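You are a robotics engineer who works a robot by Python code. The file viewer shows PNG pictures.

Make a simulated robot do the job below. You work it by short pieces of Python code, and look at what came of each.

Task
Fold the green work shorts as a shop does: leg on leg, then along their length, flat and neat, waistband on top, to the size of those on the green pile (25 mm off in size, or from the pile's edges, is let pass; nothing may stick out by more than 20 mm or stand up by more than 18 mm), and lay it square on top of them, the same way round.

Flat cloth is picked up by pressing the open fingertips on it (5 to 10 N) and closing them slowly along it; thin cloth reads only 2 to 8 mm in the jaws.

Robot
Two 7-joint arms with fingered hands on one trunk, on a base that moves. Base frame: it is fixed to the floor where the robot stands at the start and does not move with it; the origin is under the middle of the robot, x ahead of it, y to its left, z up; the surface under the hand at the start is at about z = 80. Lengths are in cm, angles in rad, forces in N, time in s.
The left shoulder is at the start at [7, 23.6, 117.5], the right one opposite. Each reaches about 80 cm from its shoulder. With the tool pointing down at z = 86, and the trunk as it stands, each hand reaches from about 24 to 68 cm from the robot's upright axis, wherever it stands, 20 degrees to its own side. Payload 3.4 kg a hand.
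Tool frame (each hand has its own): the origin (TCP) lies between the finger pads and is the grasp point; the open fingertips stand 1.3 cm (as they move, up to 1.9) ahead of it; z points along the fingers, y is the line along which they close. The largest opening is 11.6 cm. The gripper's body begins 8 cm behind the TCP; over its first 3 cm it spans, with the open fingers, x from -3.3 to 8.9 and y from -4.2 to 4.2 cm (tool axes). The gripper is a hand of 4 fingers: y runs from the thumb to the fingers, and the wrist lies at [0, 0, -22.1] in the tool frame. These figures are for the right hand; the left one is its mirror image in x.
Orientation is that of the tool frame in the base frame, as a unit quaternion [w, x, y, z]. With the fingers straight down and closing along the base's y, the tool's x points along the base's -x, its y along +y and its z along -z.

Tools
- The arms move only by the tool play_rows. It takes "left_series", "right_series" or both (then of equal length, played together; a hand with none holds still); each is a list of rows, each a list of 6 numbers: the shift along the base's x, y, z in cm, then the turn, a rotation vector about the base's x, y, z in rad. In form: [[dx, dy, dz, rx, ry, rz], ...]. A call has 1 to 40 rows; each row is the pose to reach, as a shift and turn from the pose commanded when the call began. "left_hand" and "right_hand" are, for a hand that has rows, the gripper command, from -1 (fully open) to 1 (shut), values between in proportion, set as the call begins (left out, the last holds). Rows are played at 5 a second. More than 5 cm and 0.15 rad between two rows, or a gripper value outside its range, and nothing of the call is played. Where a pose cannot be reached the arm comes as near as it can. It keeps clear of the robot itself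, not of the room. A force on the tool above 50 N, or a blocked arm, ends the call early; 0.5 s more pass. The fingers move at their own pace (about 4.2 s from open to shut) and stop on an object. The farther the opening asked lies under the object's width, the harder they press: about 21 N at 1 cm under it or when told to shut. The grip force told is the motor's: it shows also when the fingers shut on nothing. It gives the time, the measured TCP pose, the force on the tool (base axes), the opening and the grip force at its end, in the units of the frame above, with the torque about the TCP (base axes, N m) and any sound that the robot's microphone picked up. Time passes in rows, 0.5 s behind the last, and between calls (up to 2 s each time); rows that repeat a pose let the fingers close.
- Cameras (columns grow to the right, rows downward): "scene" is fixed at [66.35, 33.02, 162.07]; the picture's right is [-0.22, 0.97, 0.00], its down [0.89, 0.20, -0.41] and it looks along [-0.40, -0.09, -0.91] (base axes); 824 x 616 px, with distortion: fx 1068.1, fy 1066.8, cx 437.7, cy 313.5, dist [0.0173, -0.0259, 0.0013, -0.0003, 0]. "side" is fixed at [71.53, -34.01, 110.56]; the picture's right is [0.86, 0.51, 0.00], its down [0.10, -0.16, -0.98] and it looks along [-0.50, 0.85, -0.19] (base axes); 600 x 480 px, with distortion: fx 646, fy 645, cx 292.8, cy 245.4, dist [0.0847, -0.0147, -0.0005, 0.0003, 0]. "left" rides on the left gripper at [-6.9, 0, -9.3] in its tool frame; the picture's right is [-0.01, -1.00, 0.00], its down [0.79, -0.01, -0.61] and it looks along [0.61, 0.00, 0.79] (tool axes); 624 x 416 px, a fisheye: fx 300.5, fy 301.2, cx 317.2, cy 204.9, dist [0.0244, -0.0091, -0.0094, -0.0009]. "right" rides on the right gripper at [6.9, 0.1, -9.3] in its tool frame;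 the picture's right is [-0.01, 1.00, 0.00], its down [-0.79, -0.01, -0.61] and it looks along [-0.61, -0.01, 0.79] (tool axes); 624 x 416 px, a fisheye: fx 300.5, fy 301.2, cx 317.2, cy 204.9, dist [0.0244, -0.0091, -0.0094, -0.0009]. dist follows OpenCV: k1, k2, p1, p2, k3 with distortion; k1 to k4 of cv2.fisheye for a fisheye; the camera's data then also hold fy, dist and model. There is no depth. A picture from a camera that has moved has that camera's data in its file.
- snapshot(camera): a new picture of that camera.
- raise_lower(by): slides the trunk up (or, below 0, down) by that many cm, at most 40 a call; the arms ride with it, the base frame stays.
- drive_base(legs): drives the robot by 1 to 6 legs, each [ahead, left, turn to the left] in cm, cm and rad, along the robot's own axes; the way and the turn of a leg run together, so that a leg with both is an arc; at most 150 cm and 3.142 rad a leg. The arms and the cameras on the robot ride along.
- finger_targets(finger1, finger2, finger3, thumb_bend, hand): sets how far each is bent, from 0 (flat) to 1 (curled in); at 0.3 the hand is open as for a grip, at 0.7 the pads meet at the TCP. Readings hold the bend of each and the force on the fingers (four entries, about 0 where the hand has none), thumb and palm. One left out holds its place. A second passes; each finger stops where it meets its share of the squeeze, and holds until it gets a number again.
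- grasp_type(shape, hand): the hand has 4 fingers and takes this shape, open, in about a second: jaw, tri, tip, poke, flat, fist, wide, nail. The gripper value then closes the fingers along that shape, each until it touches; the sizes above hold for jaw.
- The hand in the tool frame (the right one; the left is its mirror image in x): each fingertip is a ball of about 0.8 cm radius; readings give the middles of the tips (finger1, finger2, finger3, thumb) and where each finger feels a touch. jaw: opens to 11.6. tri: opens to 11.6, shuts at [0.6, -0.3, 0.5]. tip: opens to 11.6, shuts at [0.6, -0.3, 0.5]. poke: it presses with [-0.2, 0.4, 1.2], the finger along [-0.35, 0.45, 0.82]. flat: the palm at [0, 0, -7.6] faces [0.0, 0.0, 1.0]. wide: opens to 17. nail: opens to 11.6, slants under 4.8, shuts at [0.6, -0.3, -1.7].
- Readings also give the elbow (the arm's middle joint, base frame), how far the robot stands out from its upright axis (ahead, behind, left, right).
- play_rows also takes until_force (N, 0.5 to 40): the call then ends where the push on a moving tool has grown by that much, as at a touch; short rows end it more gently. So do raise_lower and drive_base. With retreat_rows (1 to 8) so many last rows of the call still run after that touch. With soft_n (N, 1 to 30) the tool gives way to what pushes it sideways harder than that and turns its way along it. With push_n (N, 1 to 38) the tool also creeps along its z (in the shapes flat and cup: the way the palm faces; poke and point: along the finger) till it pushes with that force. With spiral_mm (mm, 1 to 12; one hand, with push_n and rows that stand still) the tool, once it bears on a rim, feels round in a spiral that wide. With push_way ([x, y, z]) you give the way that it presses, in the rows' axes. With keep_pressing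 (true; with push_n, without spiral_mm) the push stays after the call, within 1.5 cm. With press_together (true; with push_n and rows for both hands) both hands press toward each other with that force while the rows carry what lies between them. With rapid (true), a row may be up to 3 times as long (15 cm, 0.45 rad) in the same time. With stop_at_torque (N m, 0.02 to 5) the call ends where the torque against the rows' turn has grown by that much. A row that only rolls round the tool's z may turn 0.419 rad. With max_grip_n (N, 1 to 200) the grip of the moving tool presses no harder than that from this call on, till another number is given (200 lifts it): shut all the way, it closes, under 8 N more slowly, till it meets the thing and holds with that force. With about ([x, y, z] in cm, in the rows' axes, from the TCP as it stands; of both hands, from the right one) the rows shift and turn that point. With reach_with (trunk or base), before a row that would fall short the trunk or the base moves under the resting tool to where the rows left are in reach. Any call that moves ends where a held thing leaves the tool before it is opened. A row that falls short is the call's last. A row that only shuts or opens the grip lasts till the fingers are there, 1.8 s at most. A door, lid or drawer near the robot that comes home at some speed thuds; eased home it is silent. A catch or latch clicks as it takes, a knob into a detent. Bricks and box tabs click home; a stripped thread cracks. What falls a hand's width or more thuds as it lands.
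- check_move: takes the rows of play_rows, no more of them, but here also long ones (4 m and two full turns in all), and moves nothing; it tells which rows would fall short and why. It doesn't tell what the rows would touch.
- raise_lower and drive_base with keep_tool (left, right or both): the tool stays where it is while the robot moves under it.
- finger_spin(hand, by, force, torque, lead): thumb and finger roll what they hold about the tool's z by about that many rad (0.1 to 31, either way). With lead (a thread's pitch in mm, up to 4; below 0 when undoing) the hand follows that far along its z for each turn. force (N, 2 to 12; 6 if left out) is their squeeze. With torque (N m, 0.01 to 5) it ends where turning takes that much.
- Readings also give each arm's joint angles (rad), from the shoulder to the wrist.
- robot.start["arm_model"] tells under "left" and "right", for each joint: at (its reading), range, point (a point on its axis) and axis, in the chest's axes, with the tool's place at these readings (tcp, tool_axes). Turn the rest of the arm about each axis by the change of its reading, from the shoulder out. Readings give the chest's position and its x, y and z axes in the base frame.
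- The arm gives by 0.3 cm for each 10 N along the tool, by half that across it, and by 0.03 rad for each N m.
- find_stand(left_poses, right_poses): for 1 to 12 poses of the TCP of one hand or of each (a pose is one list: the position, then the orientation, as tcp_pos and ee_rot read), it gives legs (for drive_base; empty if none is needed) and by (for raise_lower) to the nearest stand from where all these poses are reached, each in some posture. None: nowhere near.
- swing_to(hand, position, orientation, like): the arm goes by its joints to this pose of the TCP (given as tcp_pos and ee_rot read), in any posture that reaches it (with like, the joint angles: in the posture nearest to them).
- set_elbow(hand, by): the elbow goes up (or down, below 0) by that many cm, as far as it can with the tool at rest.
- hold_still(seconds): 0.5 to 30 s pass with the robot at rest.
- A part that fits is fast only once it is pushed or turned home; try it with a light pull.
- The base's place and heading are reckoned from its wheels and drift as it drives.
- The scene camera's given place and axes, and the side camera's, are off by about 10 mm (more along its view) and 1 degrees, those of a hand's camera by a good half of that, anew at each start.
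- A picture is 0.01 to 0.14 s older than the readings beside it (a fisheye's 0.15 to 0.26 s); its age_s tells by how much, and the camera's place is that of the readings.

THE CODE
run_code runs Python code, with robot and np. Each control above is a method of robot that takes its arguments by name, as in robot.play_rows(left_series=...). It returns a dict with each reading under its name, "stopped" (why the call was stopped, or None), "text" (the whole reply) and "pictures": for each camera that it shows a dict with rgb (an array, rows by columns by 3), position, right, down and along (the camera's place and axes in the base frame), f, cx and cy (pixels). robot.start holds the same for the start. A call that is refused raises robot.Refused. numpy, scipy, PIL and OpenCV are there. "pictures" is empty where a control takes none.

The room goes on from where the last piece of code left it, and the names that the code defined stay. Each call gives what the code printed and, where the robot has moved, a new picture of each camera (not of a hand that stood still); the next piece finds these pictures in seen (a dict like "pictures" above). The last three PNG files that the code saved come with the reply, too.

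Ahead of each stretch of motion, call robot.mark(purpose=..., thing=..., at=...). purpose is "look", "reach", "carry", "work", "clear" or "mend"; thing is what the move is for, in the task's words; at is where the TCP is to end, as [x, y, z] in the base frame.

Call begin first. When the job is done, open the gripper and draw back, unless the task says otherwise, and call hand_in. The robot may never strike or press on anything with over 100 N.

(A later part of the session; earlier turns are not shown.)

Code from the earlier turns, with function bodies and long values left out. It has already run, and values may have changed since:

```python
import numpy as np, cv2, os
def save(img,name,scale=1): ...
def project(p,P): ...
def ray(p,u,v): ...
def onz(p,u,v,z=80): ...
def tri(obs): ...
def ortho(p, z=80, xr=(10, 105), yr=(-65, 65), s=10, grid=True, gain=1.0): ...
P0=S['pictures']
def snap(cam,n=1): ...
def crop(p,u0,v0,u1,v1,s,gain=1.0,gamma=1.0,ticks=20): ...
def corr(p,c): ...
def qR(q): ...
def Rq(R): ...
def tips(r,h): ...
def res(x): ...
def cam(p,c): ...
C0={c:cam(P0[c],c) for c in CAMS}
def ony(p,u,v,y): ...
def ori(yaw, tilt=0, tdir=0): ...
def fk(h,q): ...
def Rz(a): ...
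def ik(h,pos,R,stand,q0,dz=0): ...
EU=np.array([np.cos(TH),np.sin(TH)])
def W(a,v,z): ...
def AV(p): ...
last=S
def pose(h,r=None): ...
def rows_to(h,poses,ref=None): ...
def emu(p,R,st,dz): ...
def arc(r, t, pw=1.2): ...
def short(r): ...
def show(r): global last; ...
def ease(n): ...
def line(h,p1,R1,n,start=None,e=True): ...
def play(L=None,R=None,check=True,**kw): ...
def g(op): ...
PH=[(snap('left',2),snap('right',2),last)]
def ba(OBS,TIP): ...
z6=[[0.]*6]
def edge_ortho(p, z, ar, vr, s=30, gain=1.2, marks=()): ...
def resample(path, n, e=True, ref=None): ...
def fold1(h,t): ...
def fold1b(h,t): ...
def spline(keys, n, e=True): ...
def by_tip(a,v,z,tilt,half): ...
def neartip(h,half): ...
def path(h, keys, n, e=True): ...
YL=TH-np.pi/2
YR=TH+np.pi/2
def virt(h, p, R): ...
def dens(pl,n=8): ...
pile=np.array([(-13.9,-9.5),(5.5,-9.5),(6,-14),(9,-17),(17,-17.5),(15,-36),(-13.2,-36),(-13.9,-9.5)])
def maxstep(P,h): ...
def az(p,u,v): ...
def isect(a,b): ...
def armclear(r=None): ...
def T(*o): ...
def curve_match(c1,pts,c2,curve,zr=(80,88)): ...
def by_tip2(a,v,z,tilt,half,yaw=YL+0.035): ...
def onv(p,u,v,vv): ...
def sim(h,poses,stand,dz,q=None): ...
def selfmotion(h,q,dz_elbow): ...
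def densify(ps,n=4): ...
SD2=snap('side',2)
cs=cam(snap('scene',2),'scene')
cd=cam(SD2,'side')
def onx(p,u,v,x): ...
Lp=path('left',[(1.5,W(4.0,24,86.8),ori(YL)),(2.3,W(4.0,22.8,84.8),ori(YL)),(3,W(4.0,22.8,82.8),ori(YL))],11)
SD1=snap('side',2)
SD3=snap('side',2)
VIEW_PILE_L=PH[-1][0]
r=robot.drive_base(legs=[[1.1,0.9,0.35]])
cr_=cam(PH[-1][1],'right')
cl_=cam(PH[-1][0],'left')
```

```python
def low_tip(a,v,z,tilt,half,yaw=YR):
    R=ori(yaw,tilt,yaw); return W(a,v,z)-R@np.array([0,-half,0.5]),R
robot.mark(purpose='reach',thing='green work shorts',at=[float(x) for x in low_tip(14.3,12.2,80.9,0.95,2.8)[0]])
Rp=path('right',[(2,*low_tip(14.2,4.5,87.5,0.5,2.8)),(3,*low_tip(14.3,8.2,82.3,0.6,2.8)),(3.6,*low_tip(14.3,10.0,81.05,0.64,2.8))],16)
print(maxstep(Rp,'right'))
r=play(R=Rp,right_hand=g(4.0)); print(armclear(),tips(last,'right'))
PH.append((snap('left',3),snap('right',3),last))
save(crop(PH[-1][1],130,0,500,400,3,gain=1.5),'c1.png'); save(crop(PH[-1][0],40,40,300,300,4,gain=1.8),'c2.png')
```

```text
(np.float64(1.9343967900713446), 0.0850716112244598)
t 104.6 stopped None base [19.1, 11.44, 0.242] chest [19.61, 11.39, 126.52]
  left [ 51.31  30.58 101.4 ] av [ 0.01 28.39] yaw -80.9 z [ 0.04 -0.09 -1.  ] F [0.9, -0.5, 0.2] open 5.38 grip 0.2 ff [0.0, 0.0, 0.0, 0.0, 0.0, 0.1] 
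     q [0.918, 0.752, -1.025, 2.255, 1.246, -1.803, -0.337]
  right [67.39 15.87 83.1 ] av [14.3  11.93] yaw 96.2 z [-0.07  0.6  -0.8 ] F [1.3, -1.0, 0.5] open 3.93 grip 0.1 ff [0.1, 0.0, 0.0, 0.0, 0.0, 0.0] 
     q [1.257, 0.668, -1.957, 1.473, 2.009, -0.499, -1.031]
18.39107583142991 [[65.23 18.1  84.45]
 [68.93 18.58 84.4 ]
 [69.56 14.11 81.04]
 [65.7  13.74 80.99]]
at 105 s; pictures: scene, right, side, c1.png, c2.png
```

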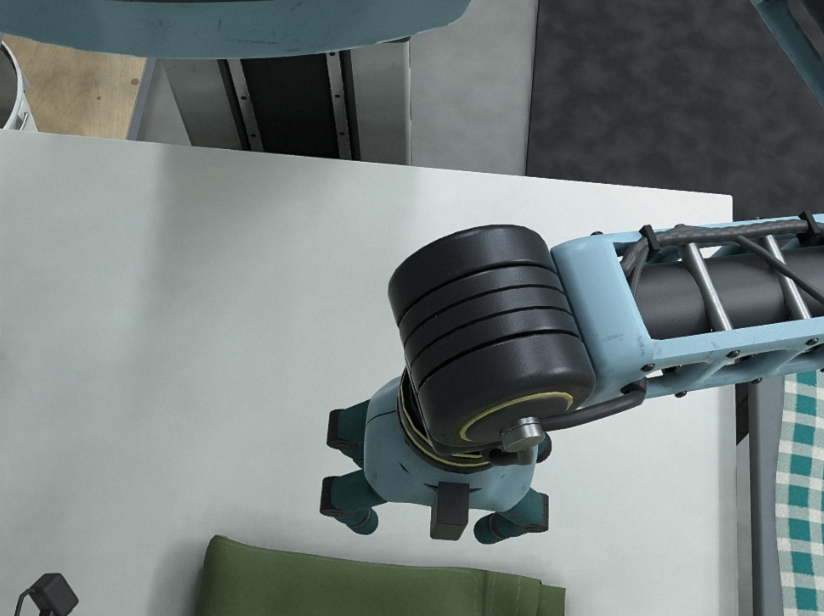

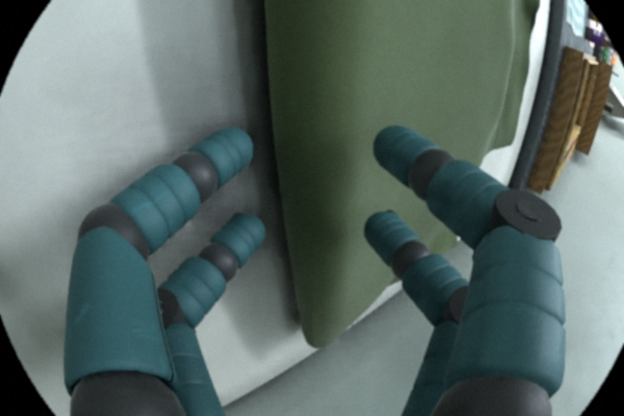

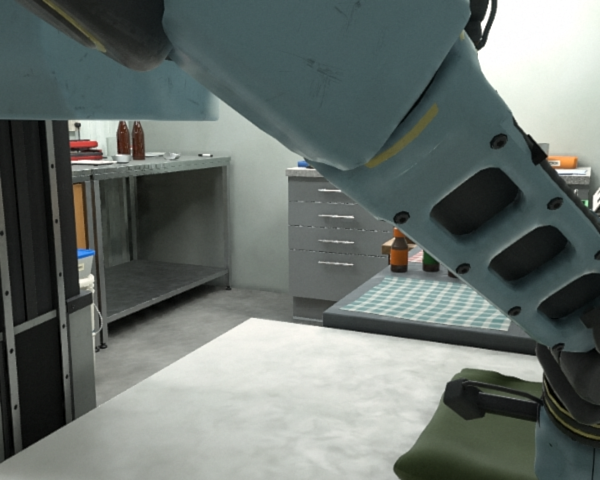

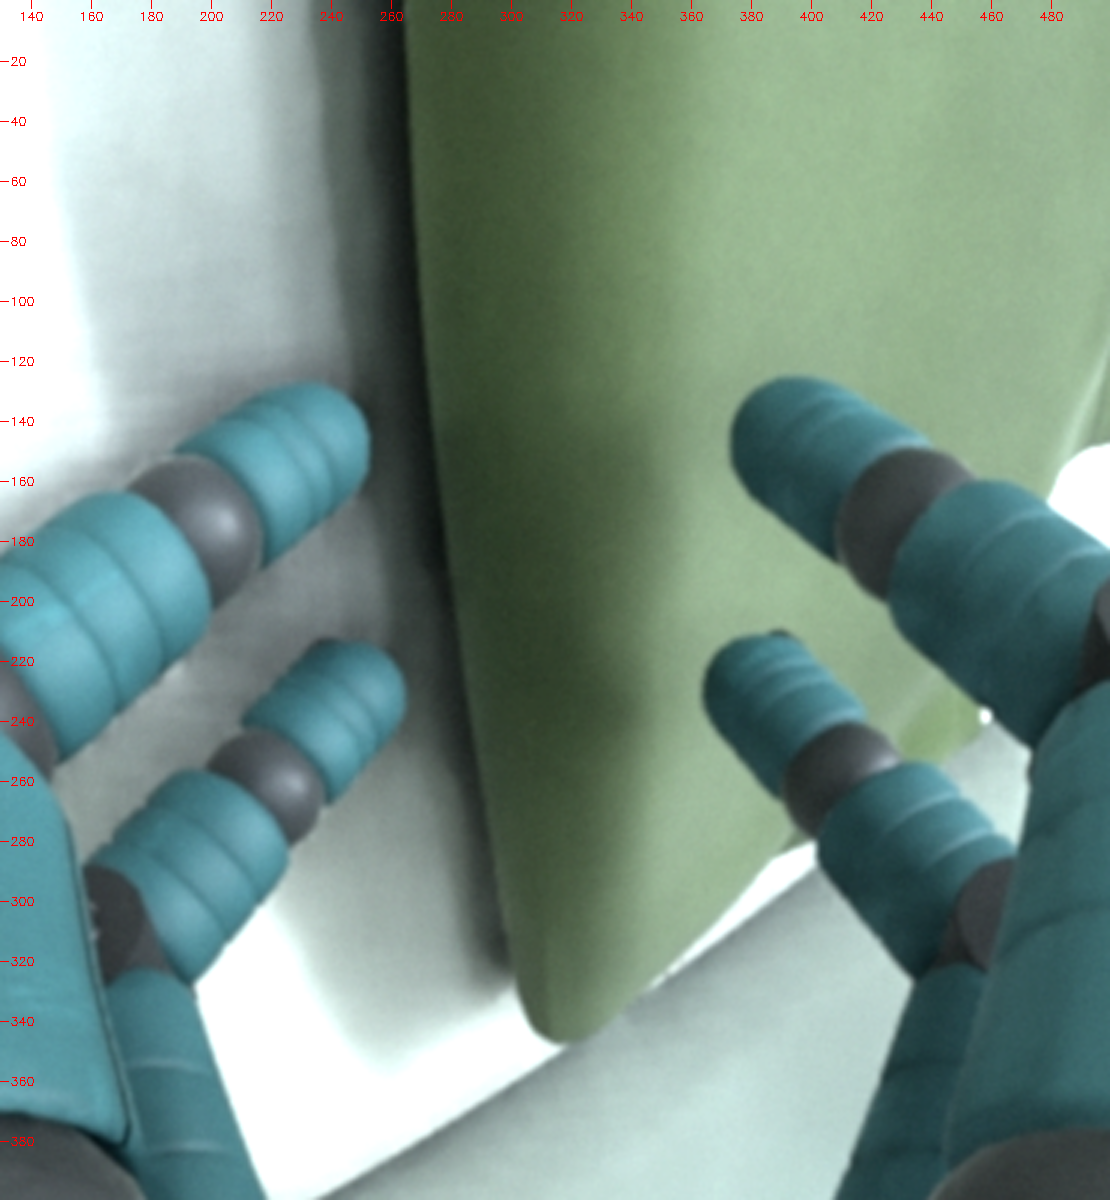

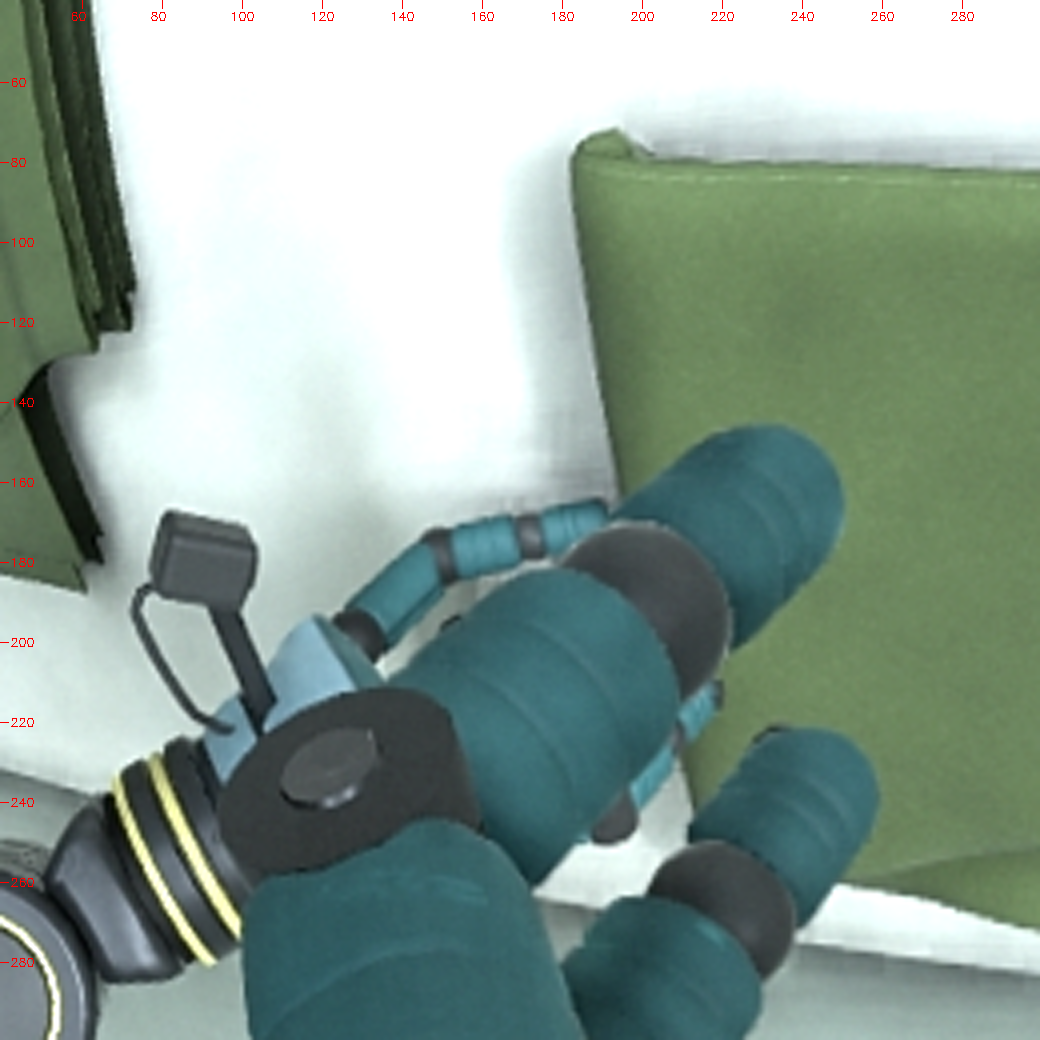

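```python
cr_=cam(PH[-1][1],'right'); cl_=cam(PH[-1][0],'left')
def ona(p,u,v,aa):
    d=ray(p,u,v); o=np.array(p['position']); t=(aa-AV(o)[0])/(d[:2]@EU); X=o+t*d; return np.r_[AV(X),X[2]]
print('far end',[ona(cr_,u,v,28.3) for u,v in [(300,322),(303,337),(310,345),(318,347),(330,343),(345,330)]])
for nm,c,u,v in [('r now',cr_,275,150),('r now2',cr_,287,230),('l now',cl_,195,160),('l99',cam(VIEW_PILE_L,'left'),338,165),('r82',cam(PH[-3][1],'right'),480,133)]:
    print(nm,[np.r_[AV(onz(c,u,v,z)),z] for z in (80.5,81.5,82.5)])
```

```text
far end [array([28.3 , 12.52, 79.79]), array([28.3 , 11.95, 81.  ]), array([28.3 , 11.98, 81.86]), array([28.3 , 12.34, 82.34]), array([28.3 , 13.23, 82.61]), array([28.3 , 14.79, 82.43])]
r now [array([13.46, 11.86, 80.5 ]), array([12.89, 11.35, 81.5 ]), array([12.33, 10.84, 82.5 ])]
r now2 [array([17.93, 12.02, 80.5 ]), array([16.91, 11.5 , 81.5 ]), array([15.9 , 10.97, 82.5 ])]
l now [array([11.33, 11.18, 80.5 ]), array([10.7 , 11.78, 81.5 ]), array([10.07, 12.37, 82.5 ])]
l99 [array([12.24, 12.31, 80.5 ]), array([11.67, 12.5 , 81.5 ]), array([11.09, 12.69, 82.5 ])]
r82 [array([14.7 , 12.44, 80.5 ]), array([14.1 , 11.35, 81.5 ]), array([13.5 , 10.25, 82.5 ])]
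at 105 s; pictures: none, as the robot has not moved
```

```python
Rp=path('right',[(1,*low_tip(14.3,10.9,80.8,0.68,2.8)),(2,*low_tip(14.3,11.9,80.82,0.85,2.8)),(3,*low_tip(14.3,12.9,80.88,0.93,2.8))],10)
r=play(R=Rp); print(tips(last,'right'))
PH.append((snap('left',2),snap('right',3),last)); SC2=snap('scene',2)
save(crop(PH[-1][1],130,0,500,400,3,gain=1.5),'c1.png'); save(crop(PH[-1][0],140,40,460,300,4,gain=1.8),'c2.png')
```

```text
t 107.0 stopped None base [19.1, 11.44, 0.242] chest [19.6, 11.37, 126.52]
  left [ 51.31  30.56 101.4 ] av [ 0.01 28.37] yaw -80.9 z [ 0.04 -0.09 -1.  ] F [1.0, -0.7, 0.3] open 5.38 grip 0.1 ff [0.0, 0.1, 0.0, 0.0, 0.1, 0.1] 
     q [0.918, 0.752, -1.025, 2.255, 1.246, -1.803, -0.337]
  right [67.18 17.94 83.41] av [14.32 14.01] yaw 96.8 z [-0.09  0.79 -0.6 ] F [0.8, -1.6, 0.2] open 3.96 grip 0.1 ff [0.1, 0.1, 0.1, 0.0, 0.0, 0.1] 
     q [0.927, 0.691, -1.587, 1.347, 2.292, -0.572, -1.532]
[[65.06 19.68 85.38]
 [68.75 20.2  85.36]
 [69.3  16.84 80.89]
 [65.43 16.46 80.84]]
at 107 s; pictures: scene, right, side, c1.png, c2.png
```

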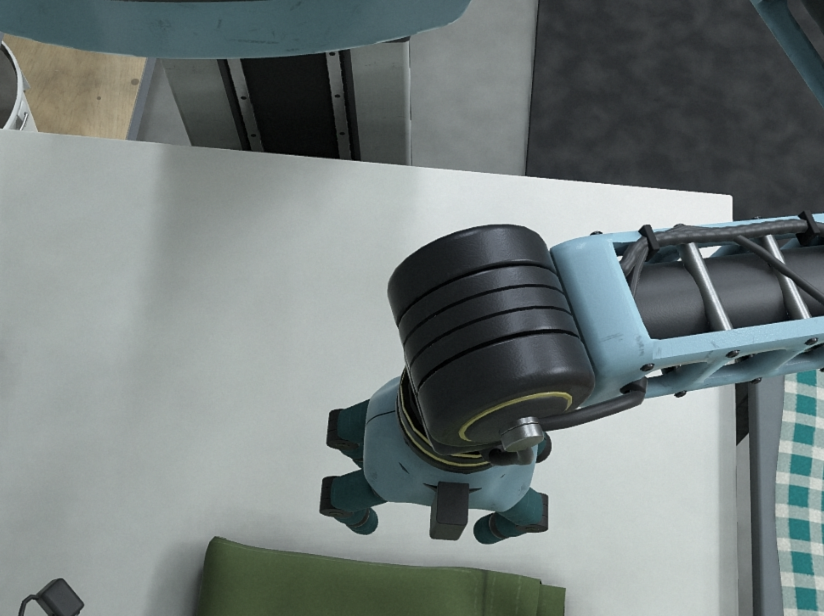

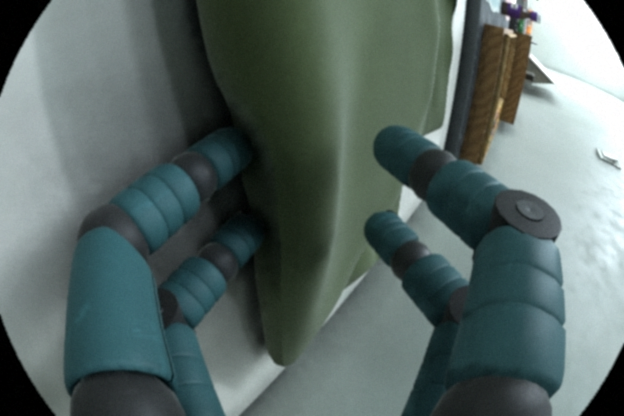

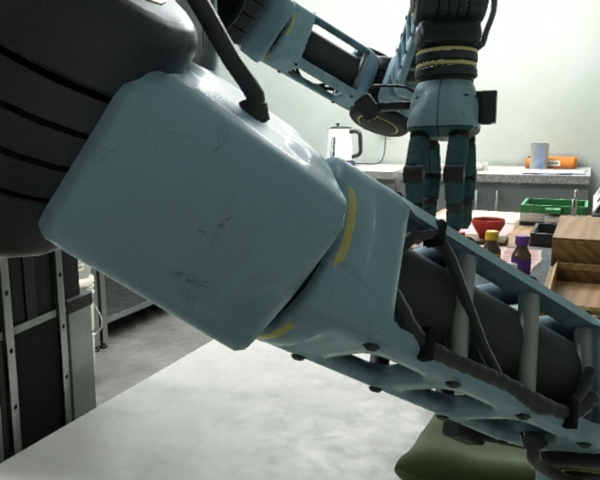

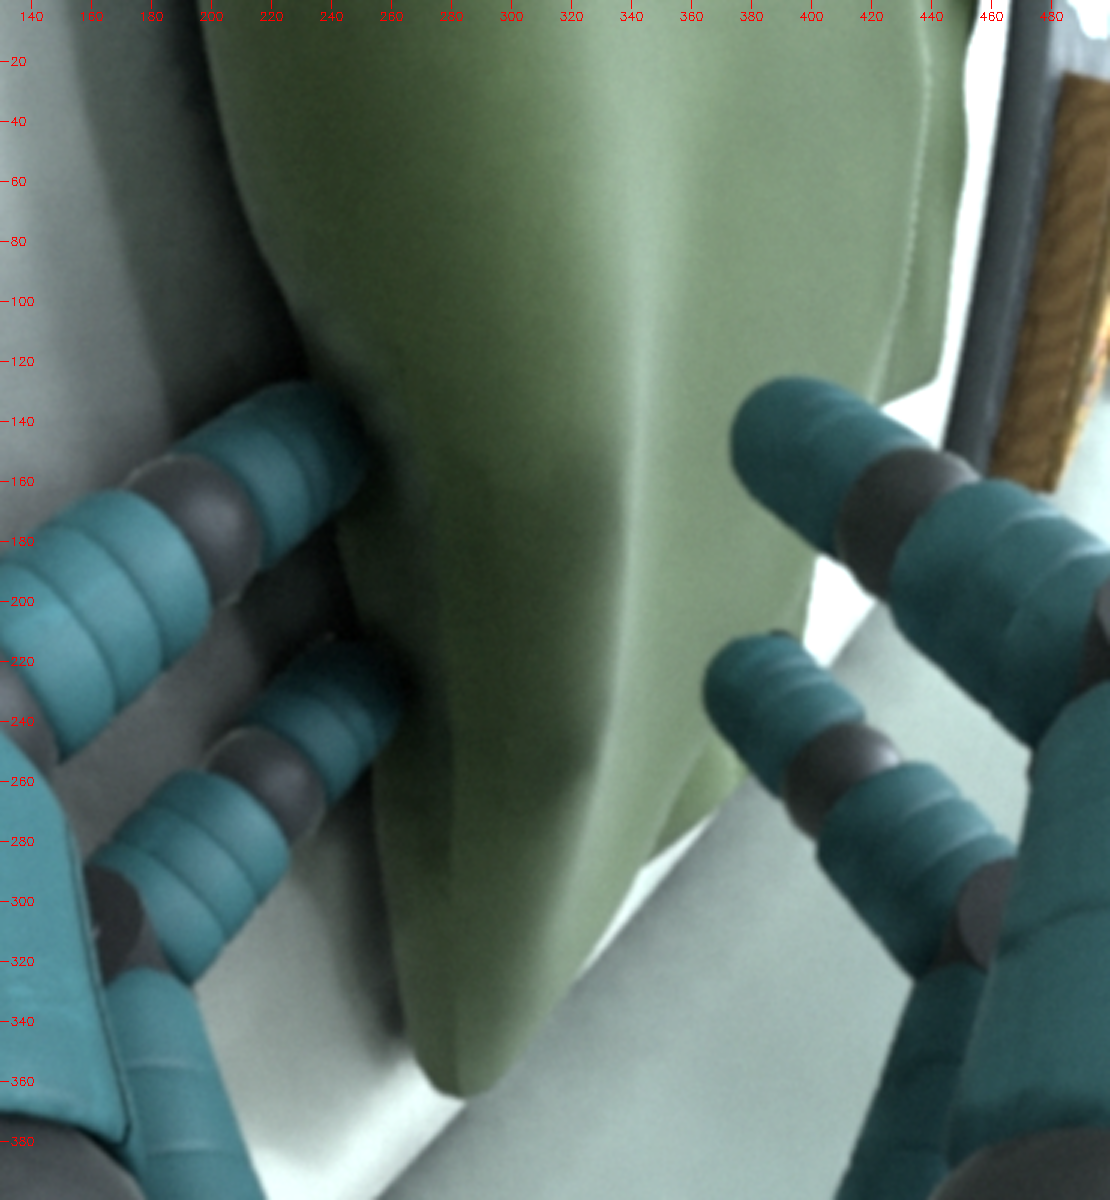

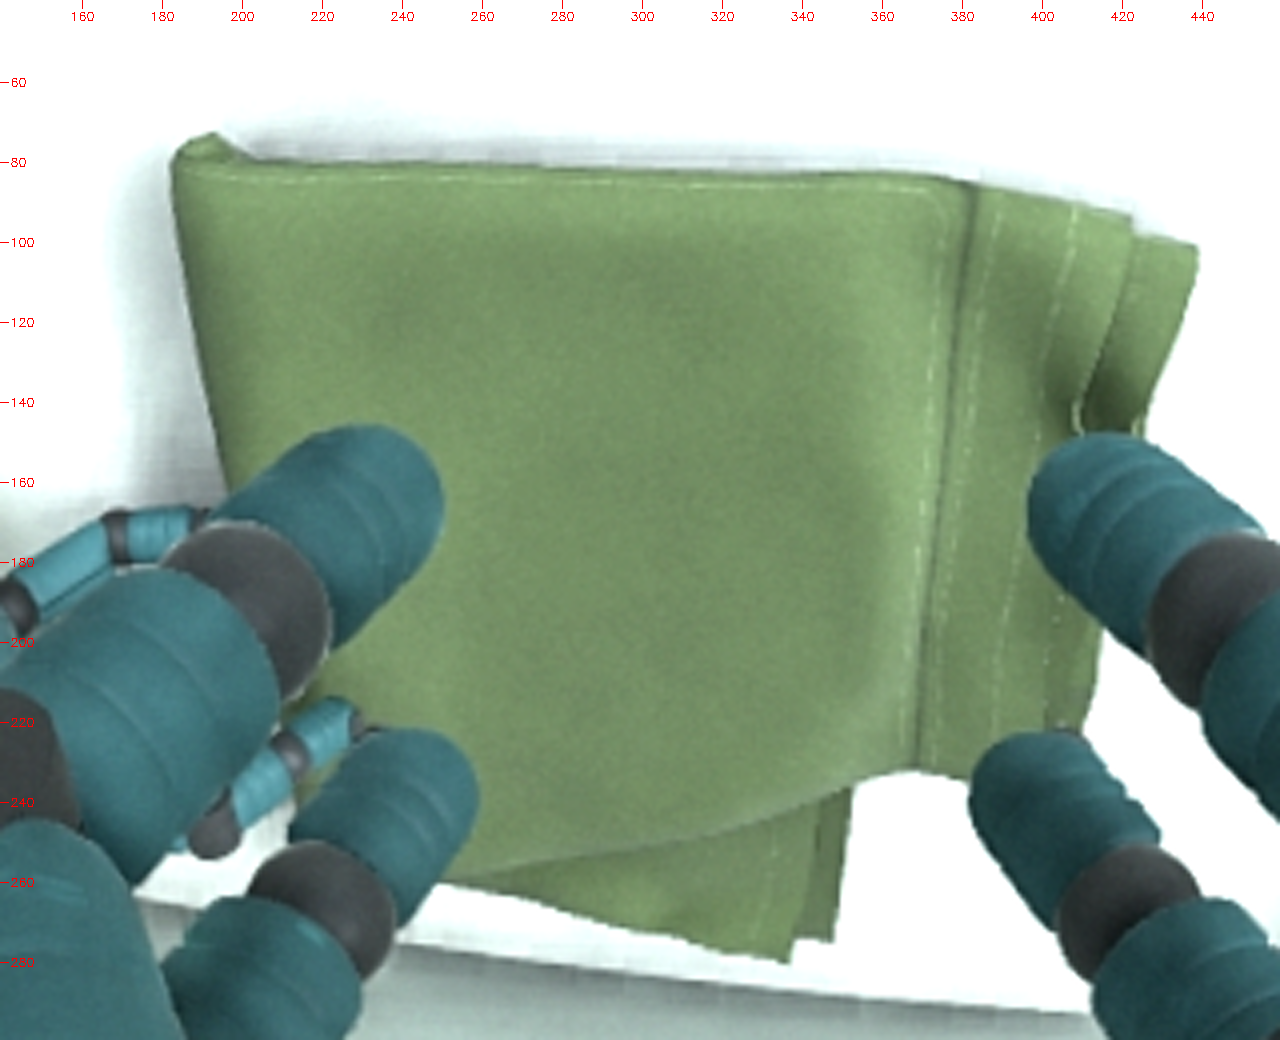

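```python
print(last['right_elbow'],np.linalg.norm(np.array(last['right_elbow'])-P0['side']['position']))
allp=[(i,j,p[j]) for i,p in enumerate(PH) for j in (0,1)]
hits=[]
for i,j,p in allp:
    uv=project(p,P0['side']['position'])
    if 0<uv[0]<624 and 0<uv[1]<416 and np.hypot(uv[0]-317,uv[1]-205)<335: hits.append((i,j,uv)); print(i,j,uv)
ims=[]
for i,j,uv in hits[:6]:
    im=PH[i][j]['rgb'].copy(); cv2.circle(im,(int(uv[0]),int(uv[1])),14,(255,0,0),1); ims.append(im)
while len(ims)%2: ims.append(ims[-1]*0)
if ims: save(np.vstack([np.hstack(ims[k:k+2]) for k in range(0,len(ims),2)]),'c1.png')
```

```text
[53.2, -20.3, 112.7] 22.98983688502378
0 1 [102.62 334.81]
7 1 [ 95.89 415.89]
at 107 s; pictures: c1.png
```

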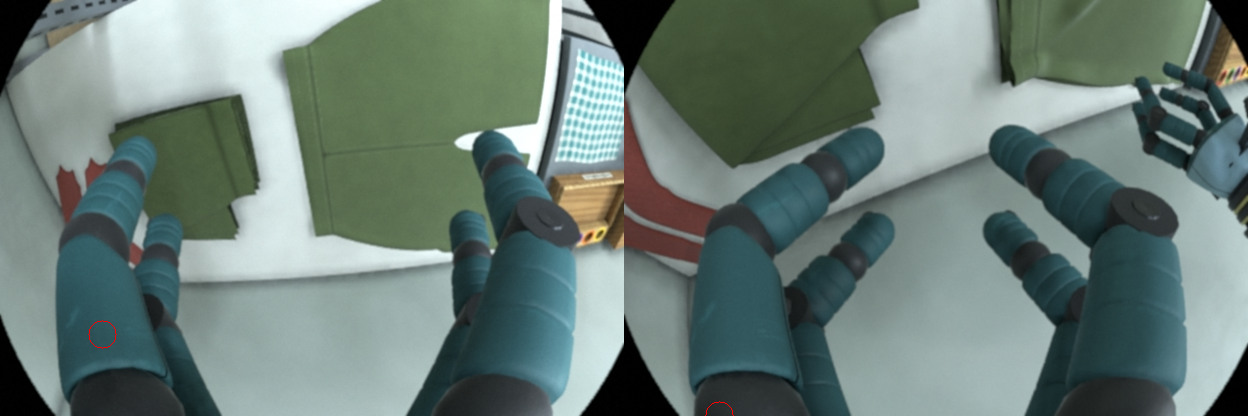

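```python
robot.mark(purpose='carry',thing='green work shorts',at=[float(x) for x in W(0.3,-33.5,85.5)])
rows=[[0,0,-0.12*k,0,0,0] for k in range(1,6)]+[[0,0,-0.6,0,0,0]]*3
r=robot.play_rows(right_series=rows,right_hand=1); show(r); print(last['right_fingertips'],[np.r_[AV(t),t[2]] for t in tips(last,'right')])
PH.append((snap('left',2),snap('right',3),last))
save(crop(PH[-1][1],130,0,500,400,3,gain=1.5),'c1.png'); save(edge_ortho(cam(PH[-1][0],'left'),81.8,(-5,38),(0,46),20,1.7),'c2.png')
```

```text
t 109.4 stopped None base [19.1, 11.44, 0.242] chest [19.59, 11.37, 126.52]
  left [ 51.3   30.56 101.41] av [ 0.   28.37] yaw -80.9 z [ 0.04 -0.09 -1.  ] F [0.9, -0.5, 0.4] open 5.38 grip 0.0 ff [0.1, 0.1, 0.0, 0.1, 0.1, 0.0] 
     q [0.918, 0.752, -1.025, 2.255, 1.246, -1.803, -0.337]
  right [67.18 17.95 82.85] av [14.33 14.02] yaw 97.3 z [-0.09  0.79 -0.6 ] F [0.8, -1.6, 0.9] open 0.3 grip 20.6 ff [0.0, 0.0, 0.0, 0.1, 0.1, 0.1] 
     q [0.909, 0.679, -1.576, 1.325, 2.295, -0.578, -1.553]
   left_mean force [0.79, -0.45, 0.21]
   right_mean force [0.97, -1.76, 0.62]
[[1.91, 1.36, 0.4], [-1.9, 0.61, 0.53], [-1.89, -1.73, 0.49], [1.9, -0.9, 0.52]] [array([12.41, 15.14, 83.69]), array([16.22, 14.82, 83.03]), array([16.23, 13.38, 81.18]), array([12.43, 13.88, 81.81])]
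at 110 s; pictures: scene, right, side, c1.png, c2.png
```

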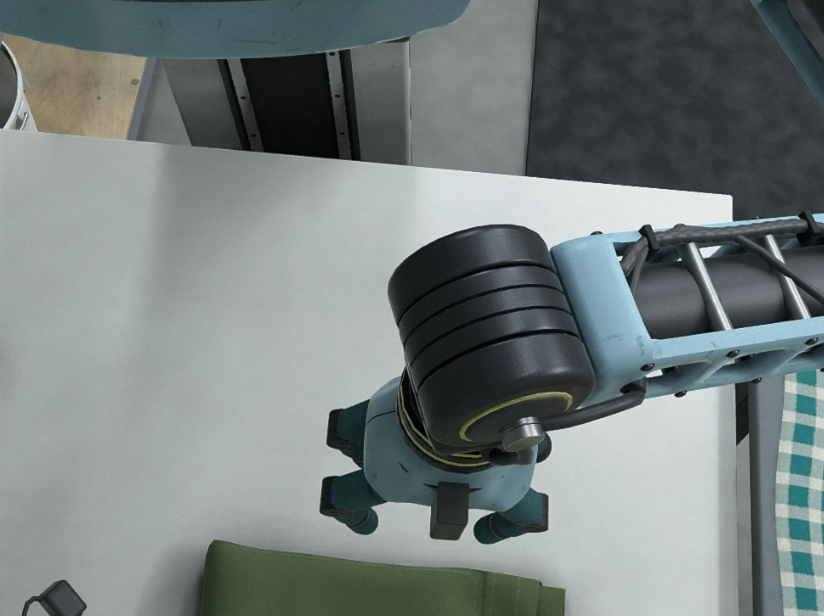

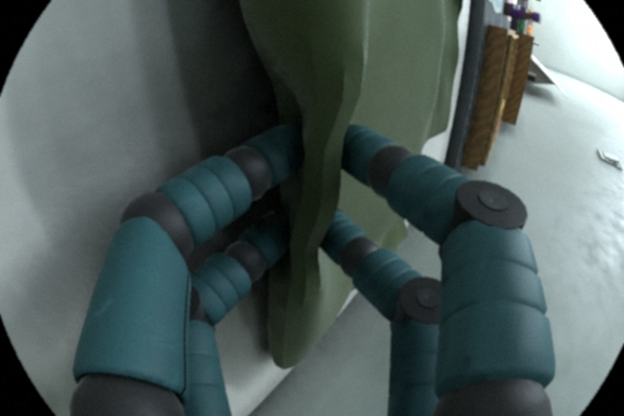

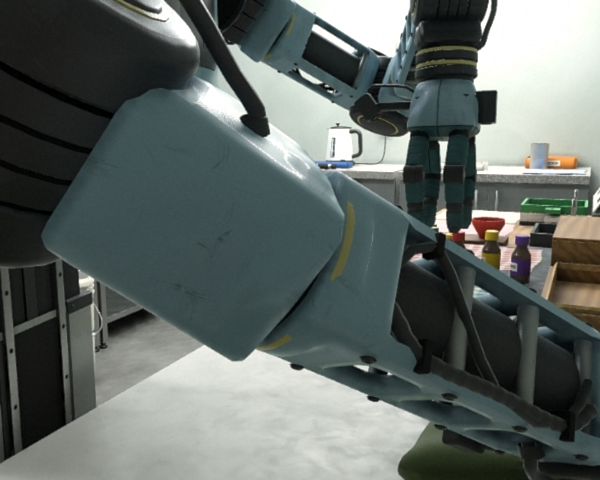

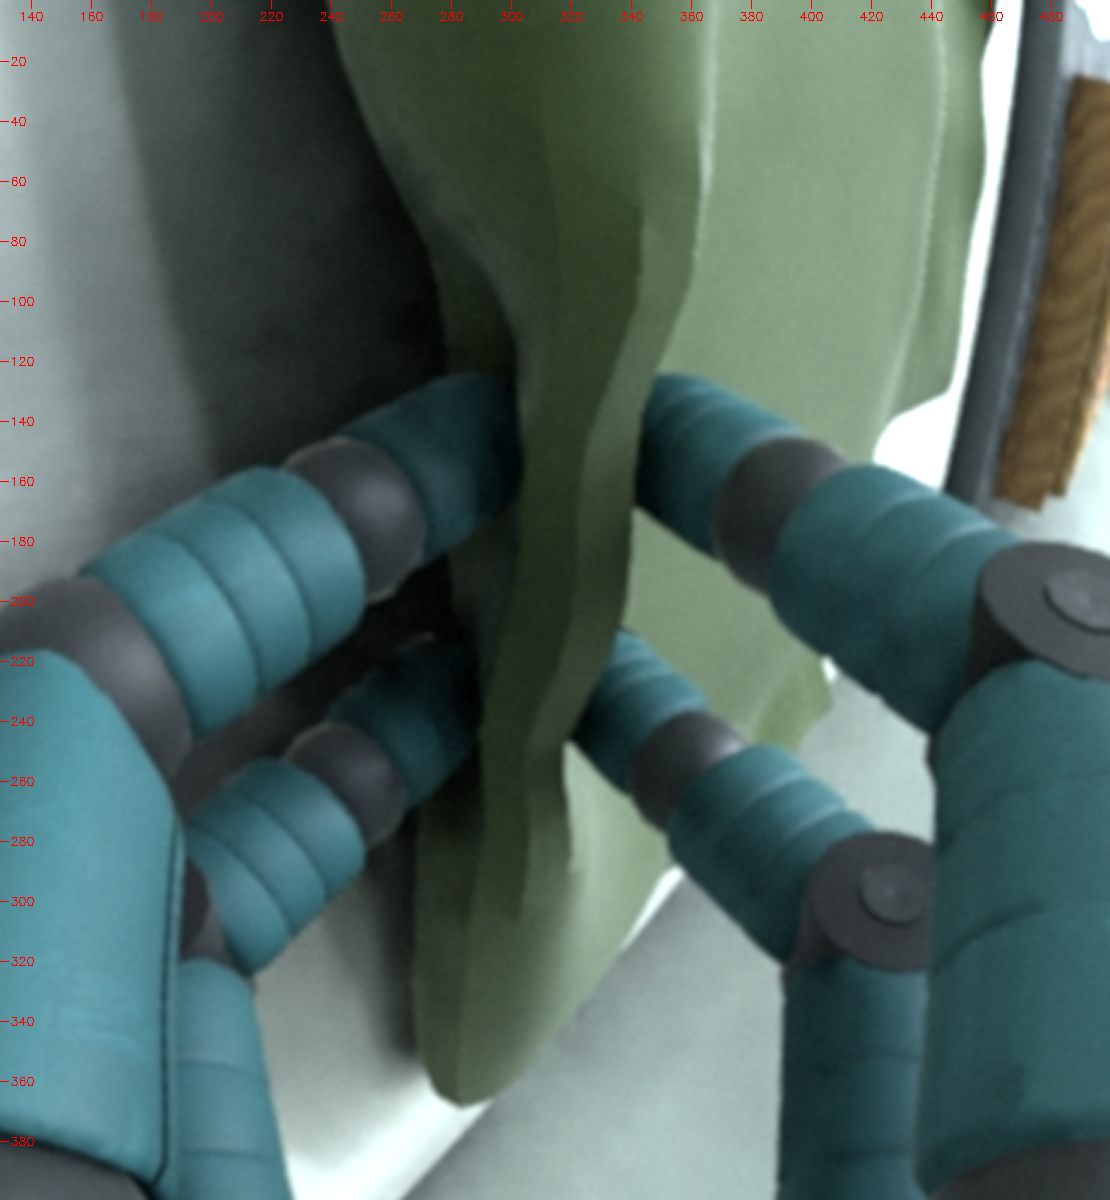

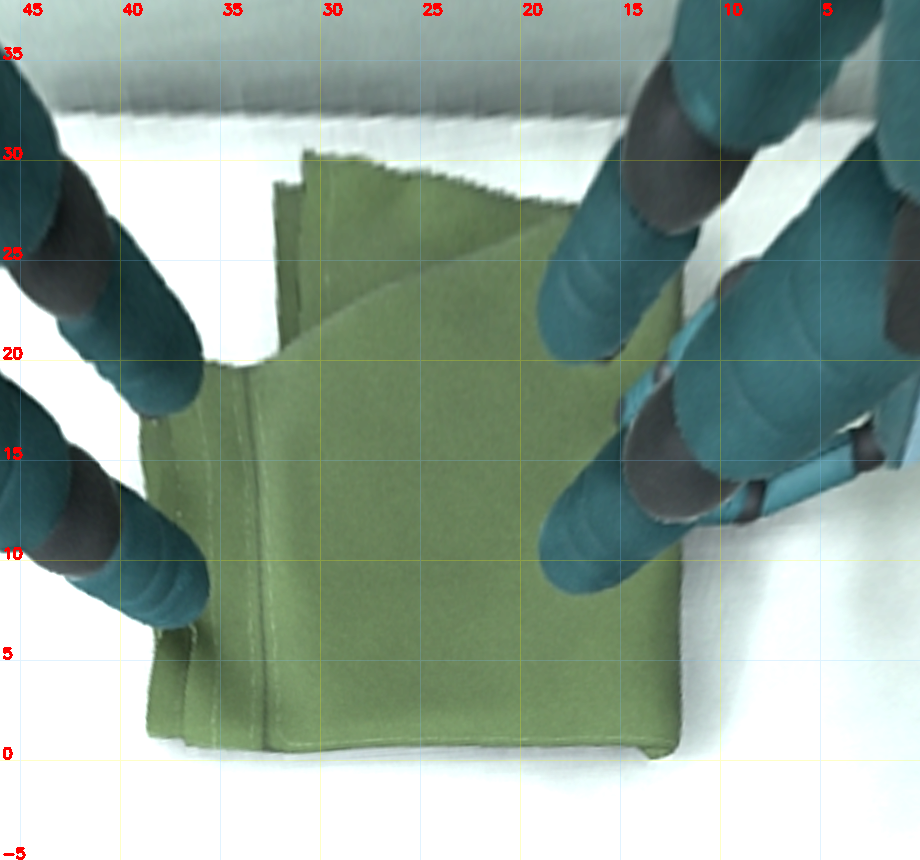

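```python
RG=lambda t,y=0: ori(YR+y,t,YR+y)
keys=[(1,W(13.8,12.8,87),RG(0.93,0)),(2.2,W(10,9,93),RG(0.88,-0.03)),(3.6,W(3,2,96.5),RG(0.82,-0.03)),(5,W(-0.3,-6,97),RG(0.8,0))]
Rp=path('right',keys,22)
for o in sim('right',Rp,last['robot x, y, heading'],9)[3::6]: print('  ',*o)
Lp=line('left',W(-7,17,104),ori(YL-0.3,0.15,YL),22)
print(maxstep(Rp,'right'))
r=play(Lp,Rp); print(armclear())
PH.append((snap('left',2),snap('right',2),last))
save(edge_ortho(cam(PH[-1][0],'left'),80.8,(-20,38),(-40,46),16,1.7,[pile]),'c2.png')
```

```text
[14.06 13.35] 85.55747791420174 [ 0.96  0.75 -1.59  1.43  2.28 -0.58 -1.48] 0.0 [ 53.2  -21.59 113.86] 18.5 22.2
   [9.94 8.94] 93.05509283011926 [ 1.18  1.07 -1.73  1.88  2.08 -0.52 -1.15] 0.0 [ 50.97 -28.45 120.1 ] 16.9 21.5
   [2.21 0.57] 96.65404233979963 [ 1.24  1.52 -1.77  2.25  2.01 -0.62 -1.15] 0.0 [ 41.86 -35.33 124.53] 11.5 23.8
   [-0.3 -6. ] 97.0 [ 1.24  1.75 -1.79  2.25  2.17 -0.77 -1.45] 0.0 [ 36.21 -36.96 126.49] 7.5 20.9
(np.float64(2.2988313999137233), 0.01722081064835897)
t 115.4 stopped None base [19.1, 11.44, 0.242] chest [19.54, 11.22, 126.62]
  left [ 45.71  18.4  104.02] av [-6.95 16.93] yaw -100.5 z [ 0.01 -0.15 -0.99] F [0.8, -0.3, -0.2] open 5.38 grip 0.0 ff [0.0, 0.1, 0.0, 0.0, 0.0, 0.0] 
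     q [1.155, 0.442, -1.283, 2.316, 1.342, -1.745, -0.213]
  right [54.94 -3.51 96.95] av [-0.3  -5.89] yaw 96.2 z [-0.08  0.72 -0.69] F [1.1, -0.9, -1.4] open 0.39 grip 21.4 ff [0.1, 0.0, 0.1, 0.0, 0.1, 0.0] 
     q [1.253, 1.751, -1.812, 2.258, 2.161, -0.754, -1.44]
7.480222309047763
at 115 s; pictures: scene, right, left, side, c2.png
```

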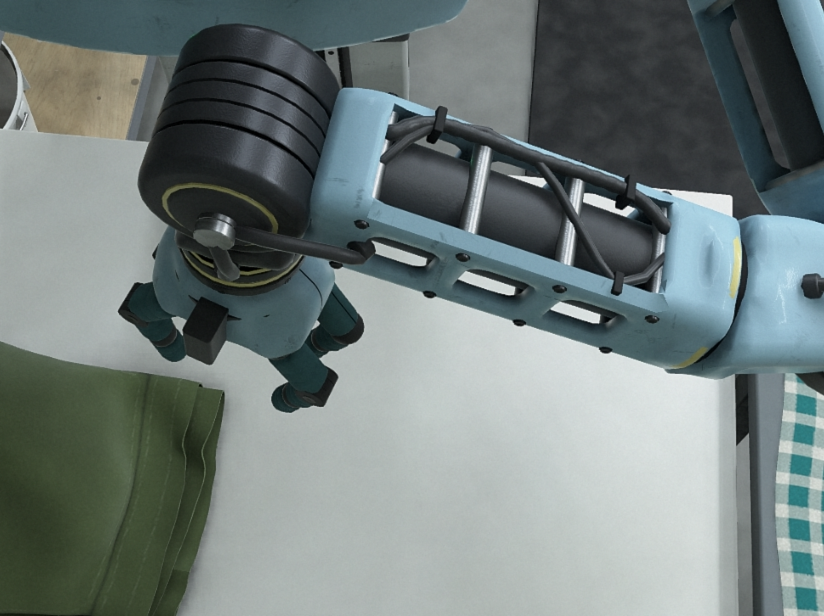

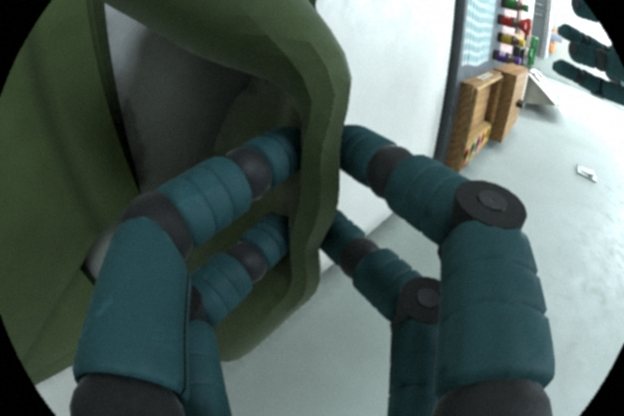

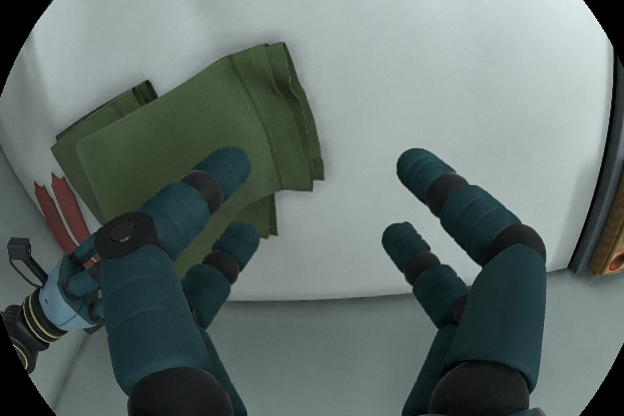

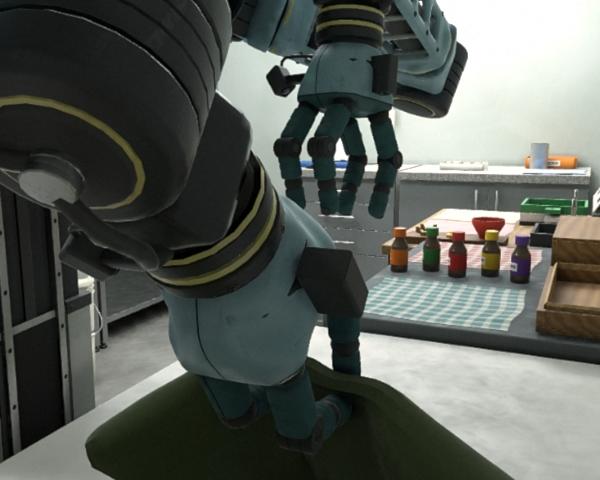

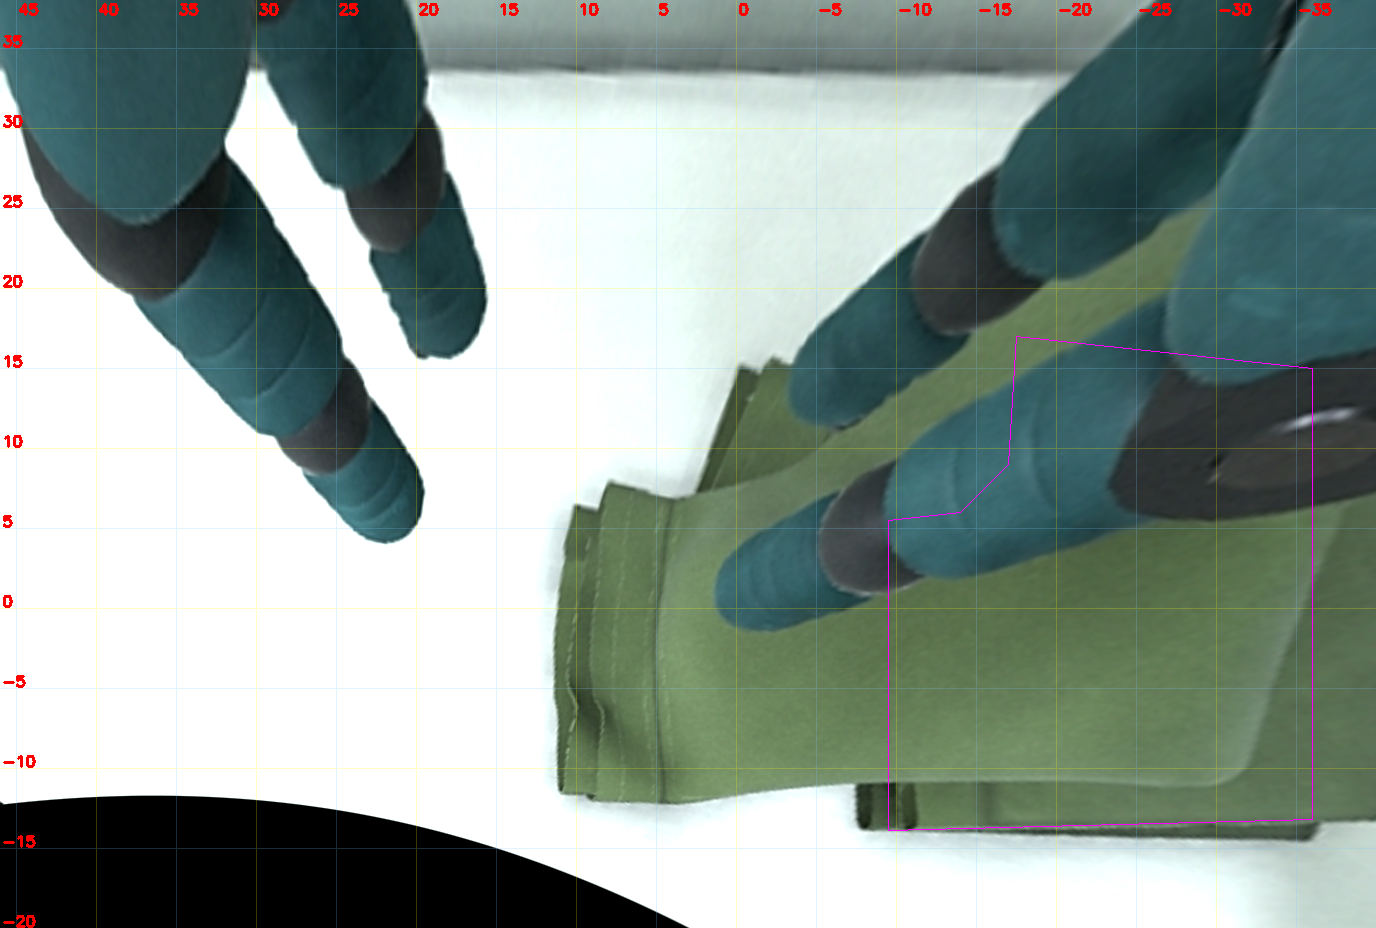

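```python
keys=[(1.5,W(-0.7,-15,97.3),RG(0.8,0.01)),(3,W(-0.5,-24,96.5),RG(0.82,0.015)),(3.7,W(-0.3,-27.5,94.5),RG(0.85,0.015))]
Rp=path('right',keys,20)
for o in sim('right',Rp,last['robot x, y, heading'],9)[3::4]: print('  ',*o)
pL,RL=W(-1,5,104),ori(YL-np.pi/2,0.0,YL)
Lp=line('left',pL,RL,20); print(maxstep(Lp,'left'))
r=play(Lp,Rp,left_hand=-1); print(armclear())
PH.append((snap('left',2),snap('right',2),last))
save(edge_ortho(cam(PH[-1][0],'left'),83.0,(-22,25),(-45,8),22,1.7,[pile]),'c2.png')
```

```text
[-0.51 -9.32] 97.19621223715271 [ 1.27  1.82 -1.81  2.19  2.24 -0.86 -1.57] 0.0 [ 34.29 -37.2  126.95] 6.1 18.5
   [ -0.69 -14.34] 97.2992565035463 [ 1.29  1.89 -1.82  2.08  2.31 -1.   -1.72] 0.0 [ 32.53 -37.29 127.35] 4.8 15.5
   [ -0.65 -19.98] 97.05005857527561 [ 1.31  1.91 -1.83  1.91  2.38 -1.14 -1.88] 0.0 [ 31.99 -37.3  127.33] 4.3 13.4
   [ -0.47 -24.73] 96.28962546103988 [ 1.32  1.87 -1.87  1.71  2.45 -1.25 -2.02] 0.0 [ 32.87 -37.29 126.92] 5.0 13.0
   [ -0.3 -27.5] 94.5 [ 1.32  1.8  -1.94  1.53  2.53 -1.31 -2.15] 0.0 [ 34.75 -37.15 126.26] 6.5 13.7
(np.float64(0.9965970225692217), 0.09585076646719236)
t 120.3 stopped None base [19.1, 11.44, 0.242] chest [19.57, 11.09, 126.61]
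  left [ 53.     7.22 104.01] av [-0.99  4.99] yaw -173.8 z [ 0.   -0.01 -1.  ] F [0.3, 0.5, 0.0] open 11.59 grip 0.1 ff [0.0, 0.0, 0.0, 0.0, 0.2, 0.0] 
     q [1.365, -0.089, -1.431, 1.672, 1.377, -1.74, -1.546]
  right [ 57.43 -25.    94.5 ] av [ -0.3  -27.53] yaw 97.6 z [-0.1   0.74 -0.66] F [1.0, 0.3, -1.1] open 0.39 grip 21.0 ff [0.0, 0.1, 0.0, 0.1, 0.1, 0.0] 
     q [1.325, 1.805, -1.944, 1.553, 2.524, -1.297, -2.149]
6.32056233528151
at 120 s; pictures: scene, right, left, side, c2.png
```

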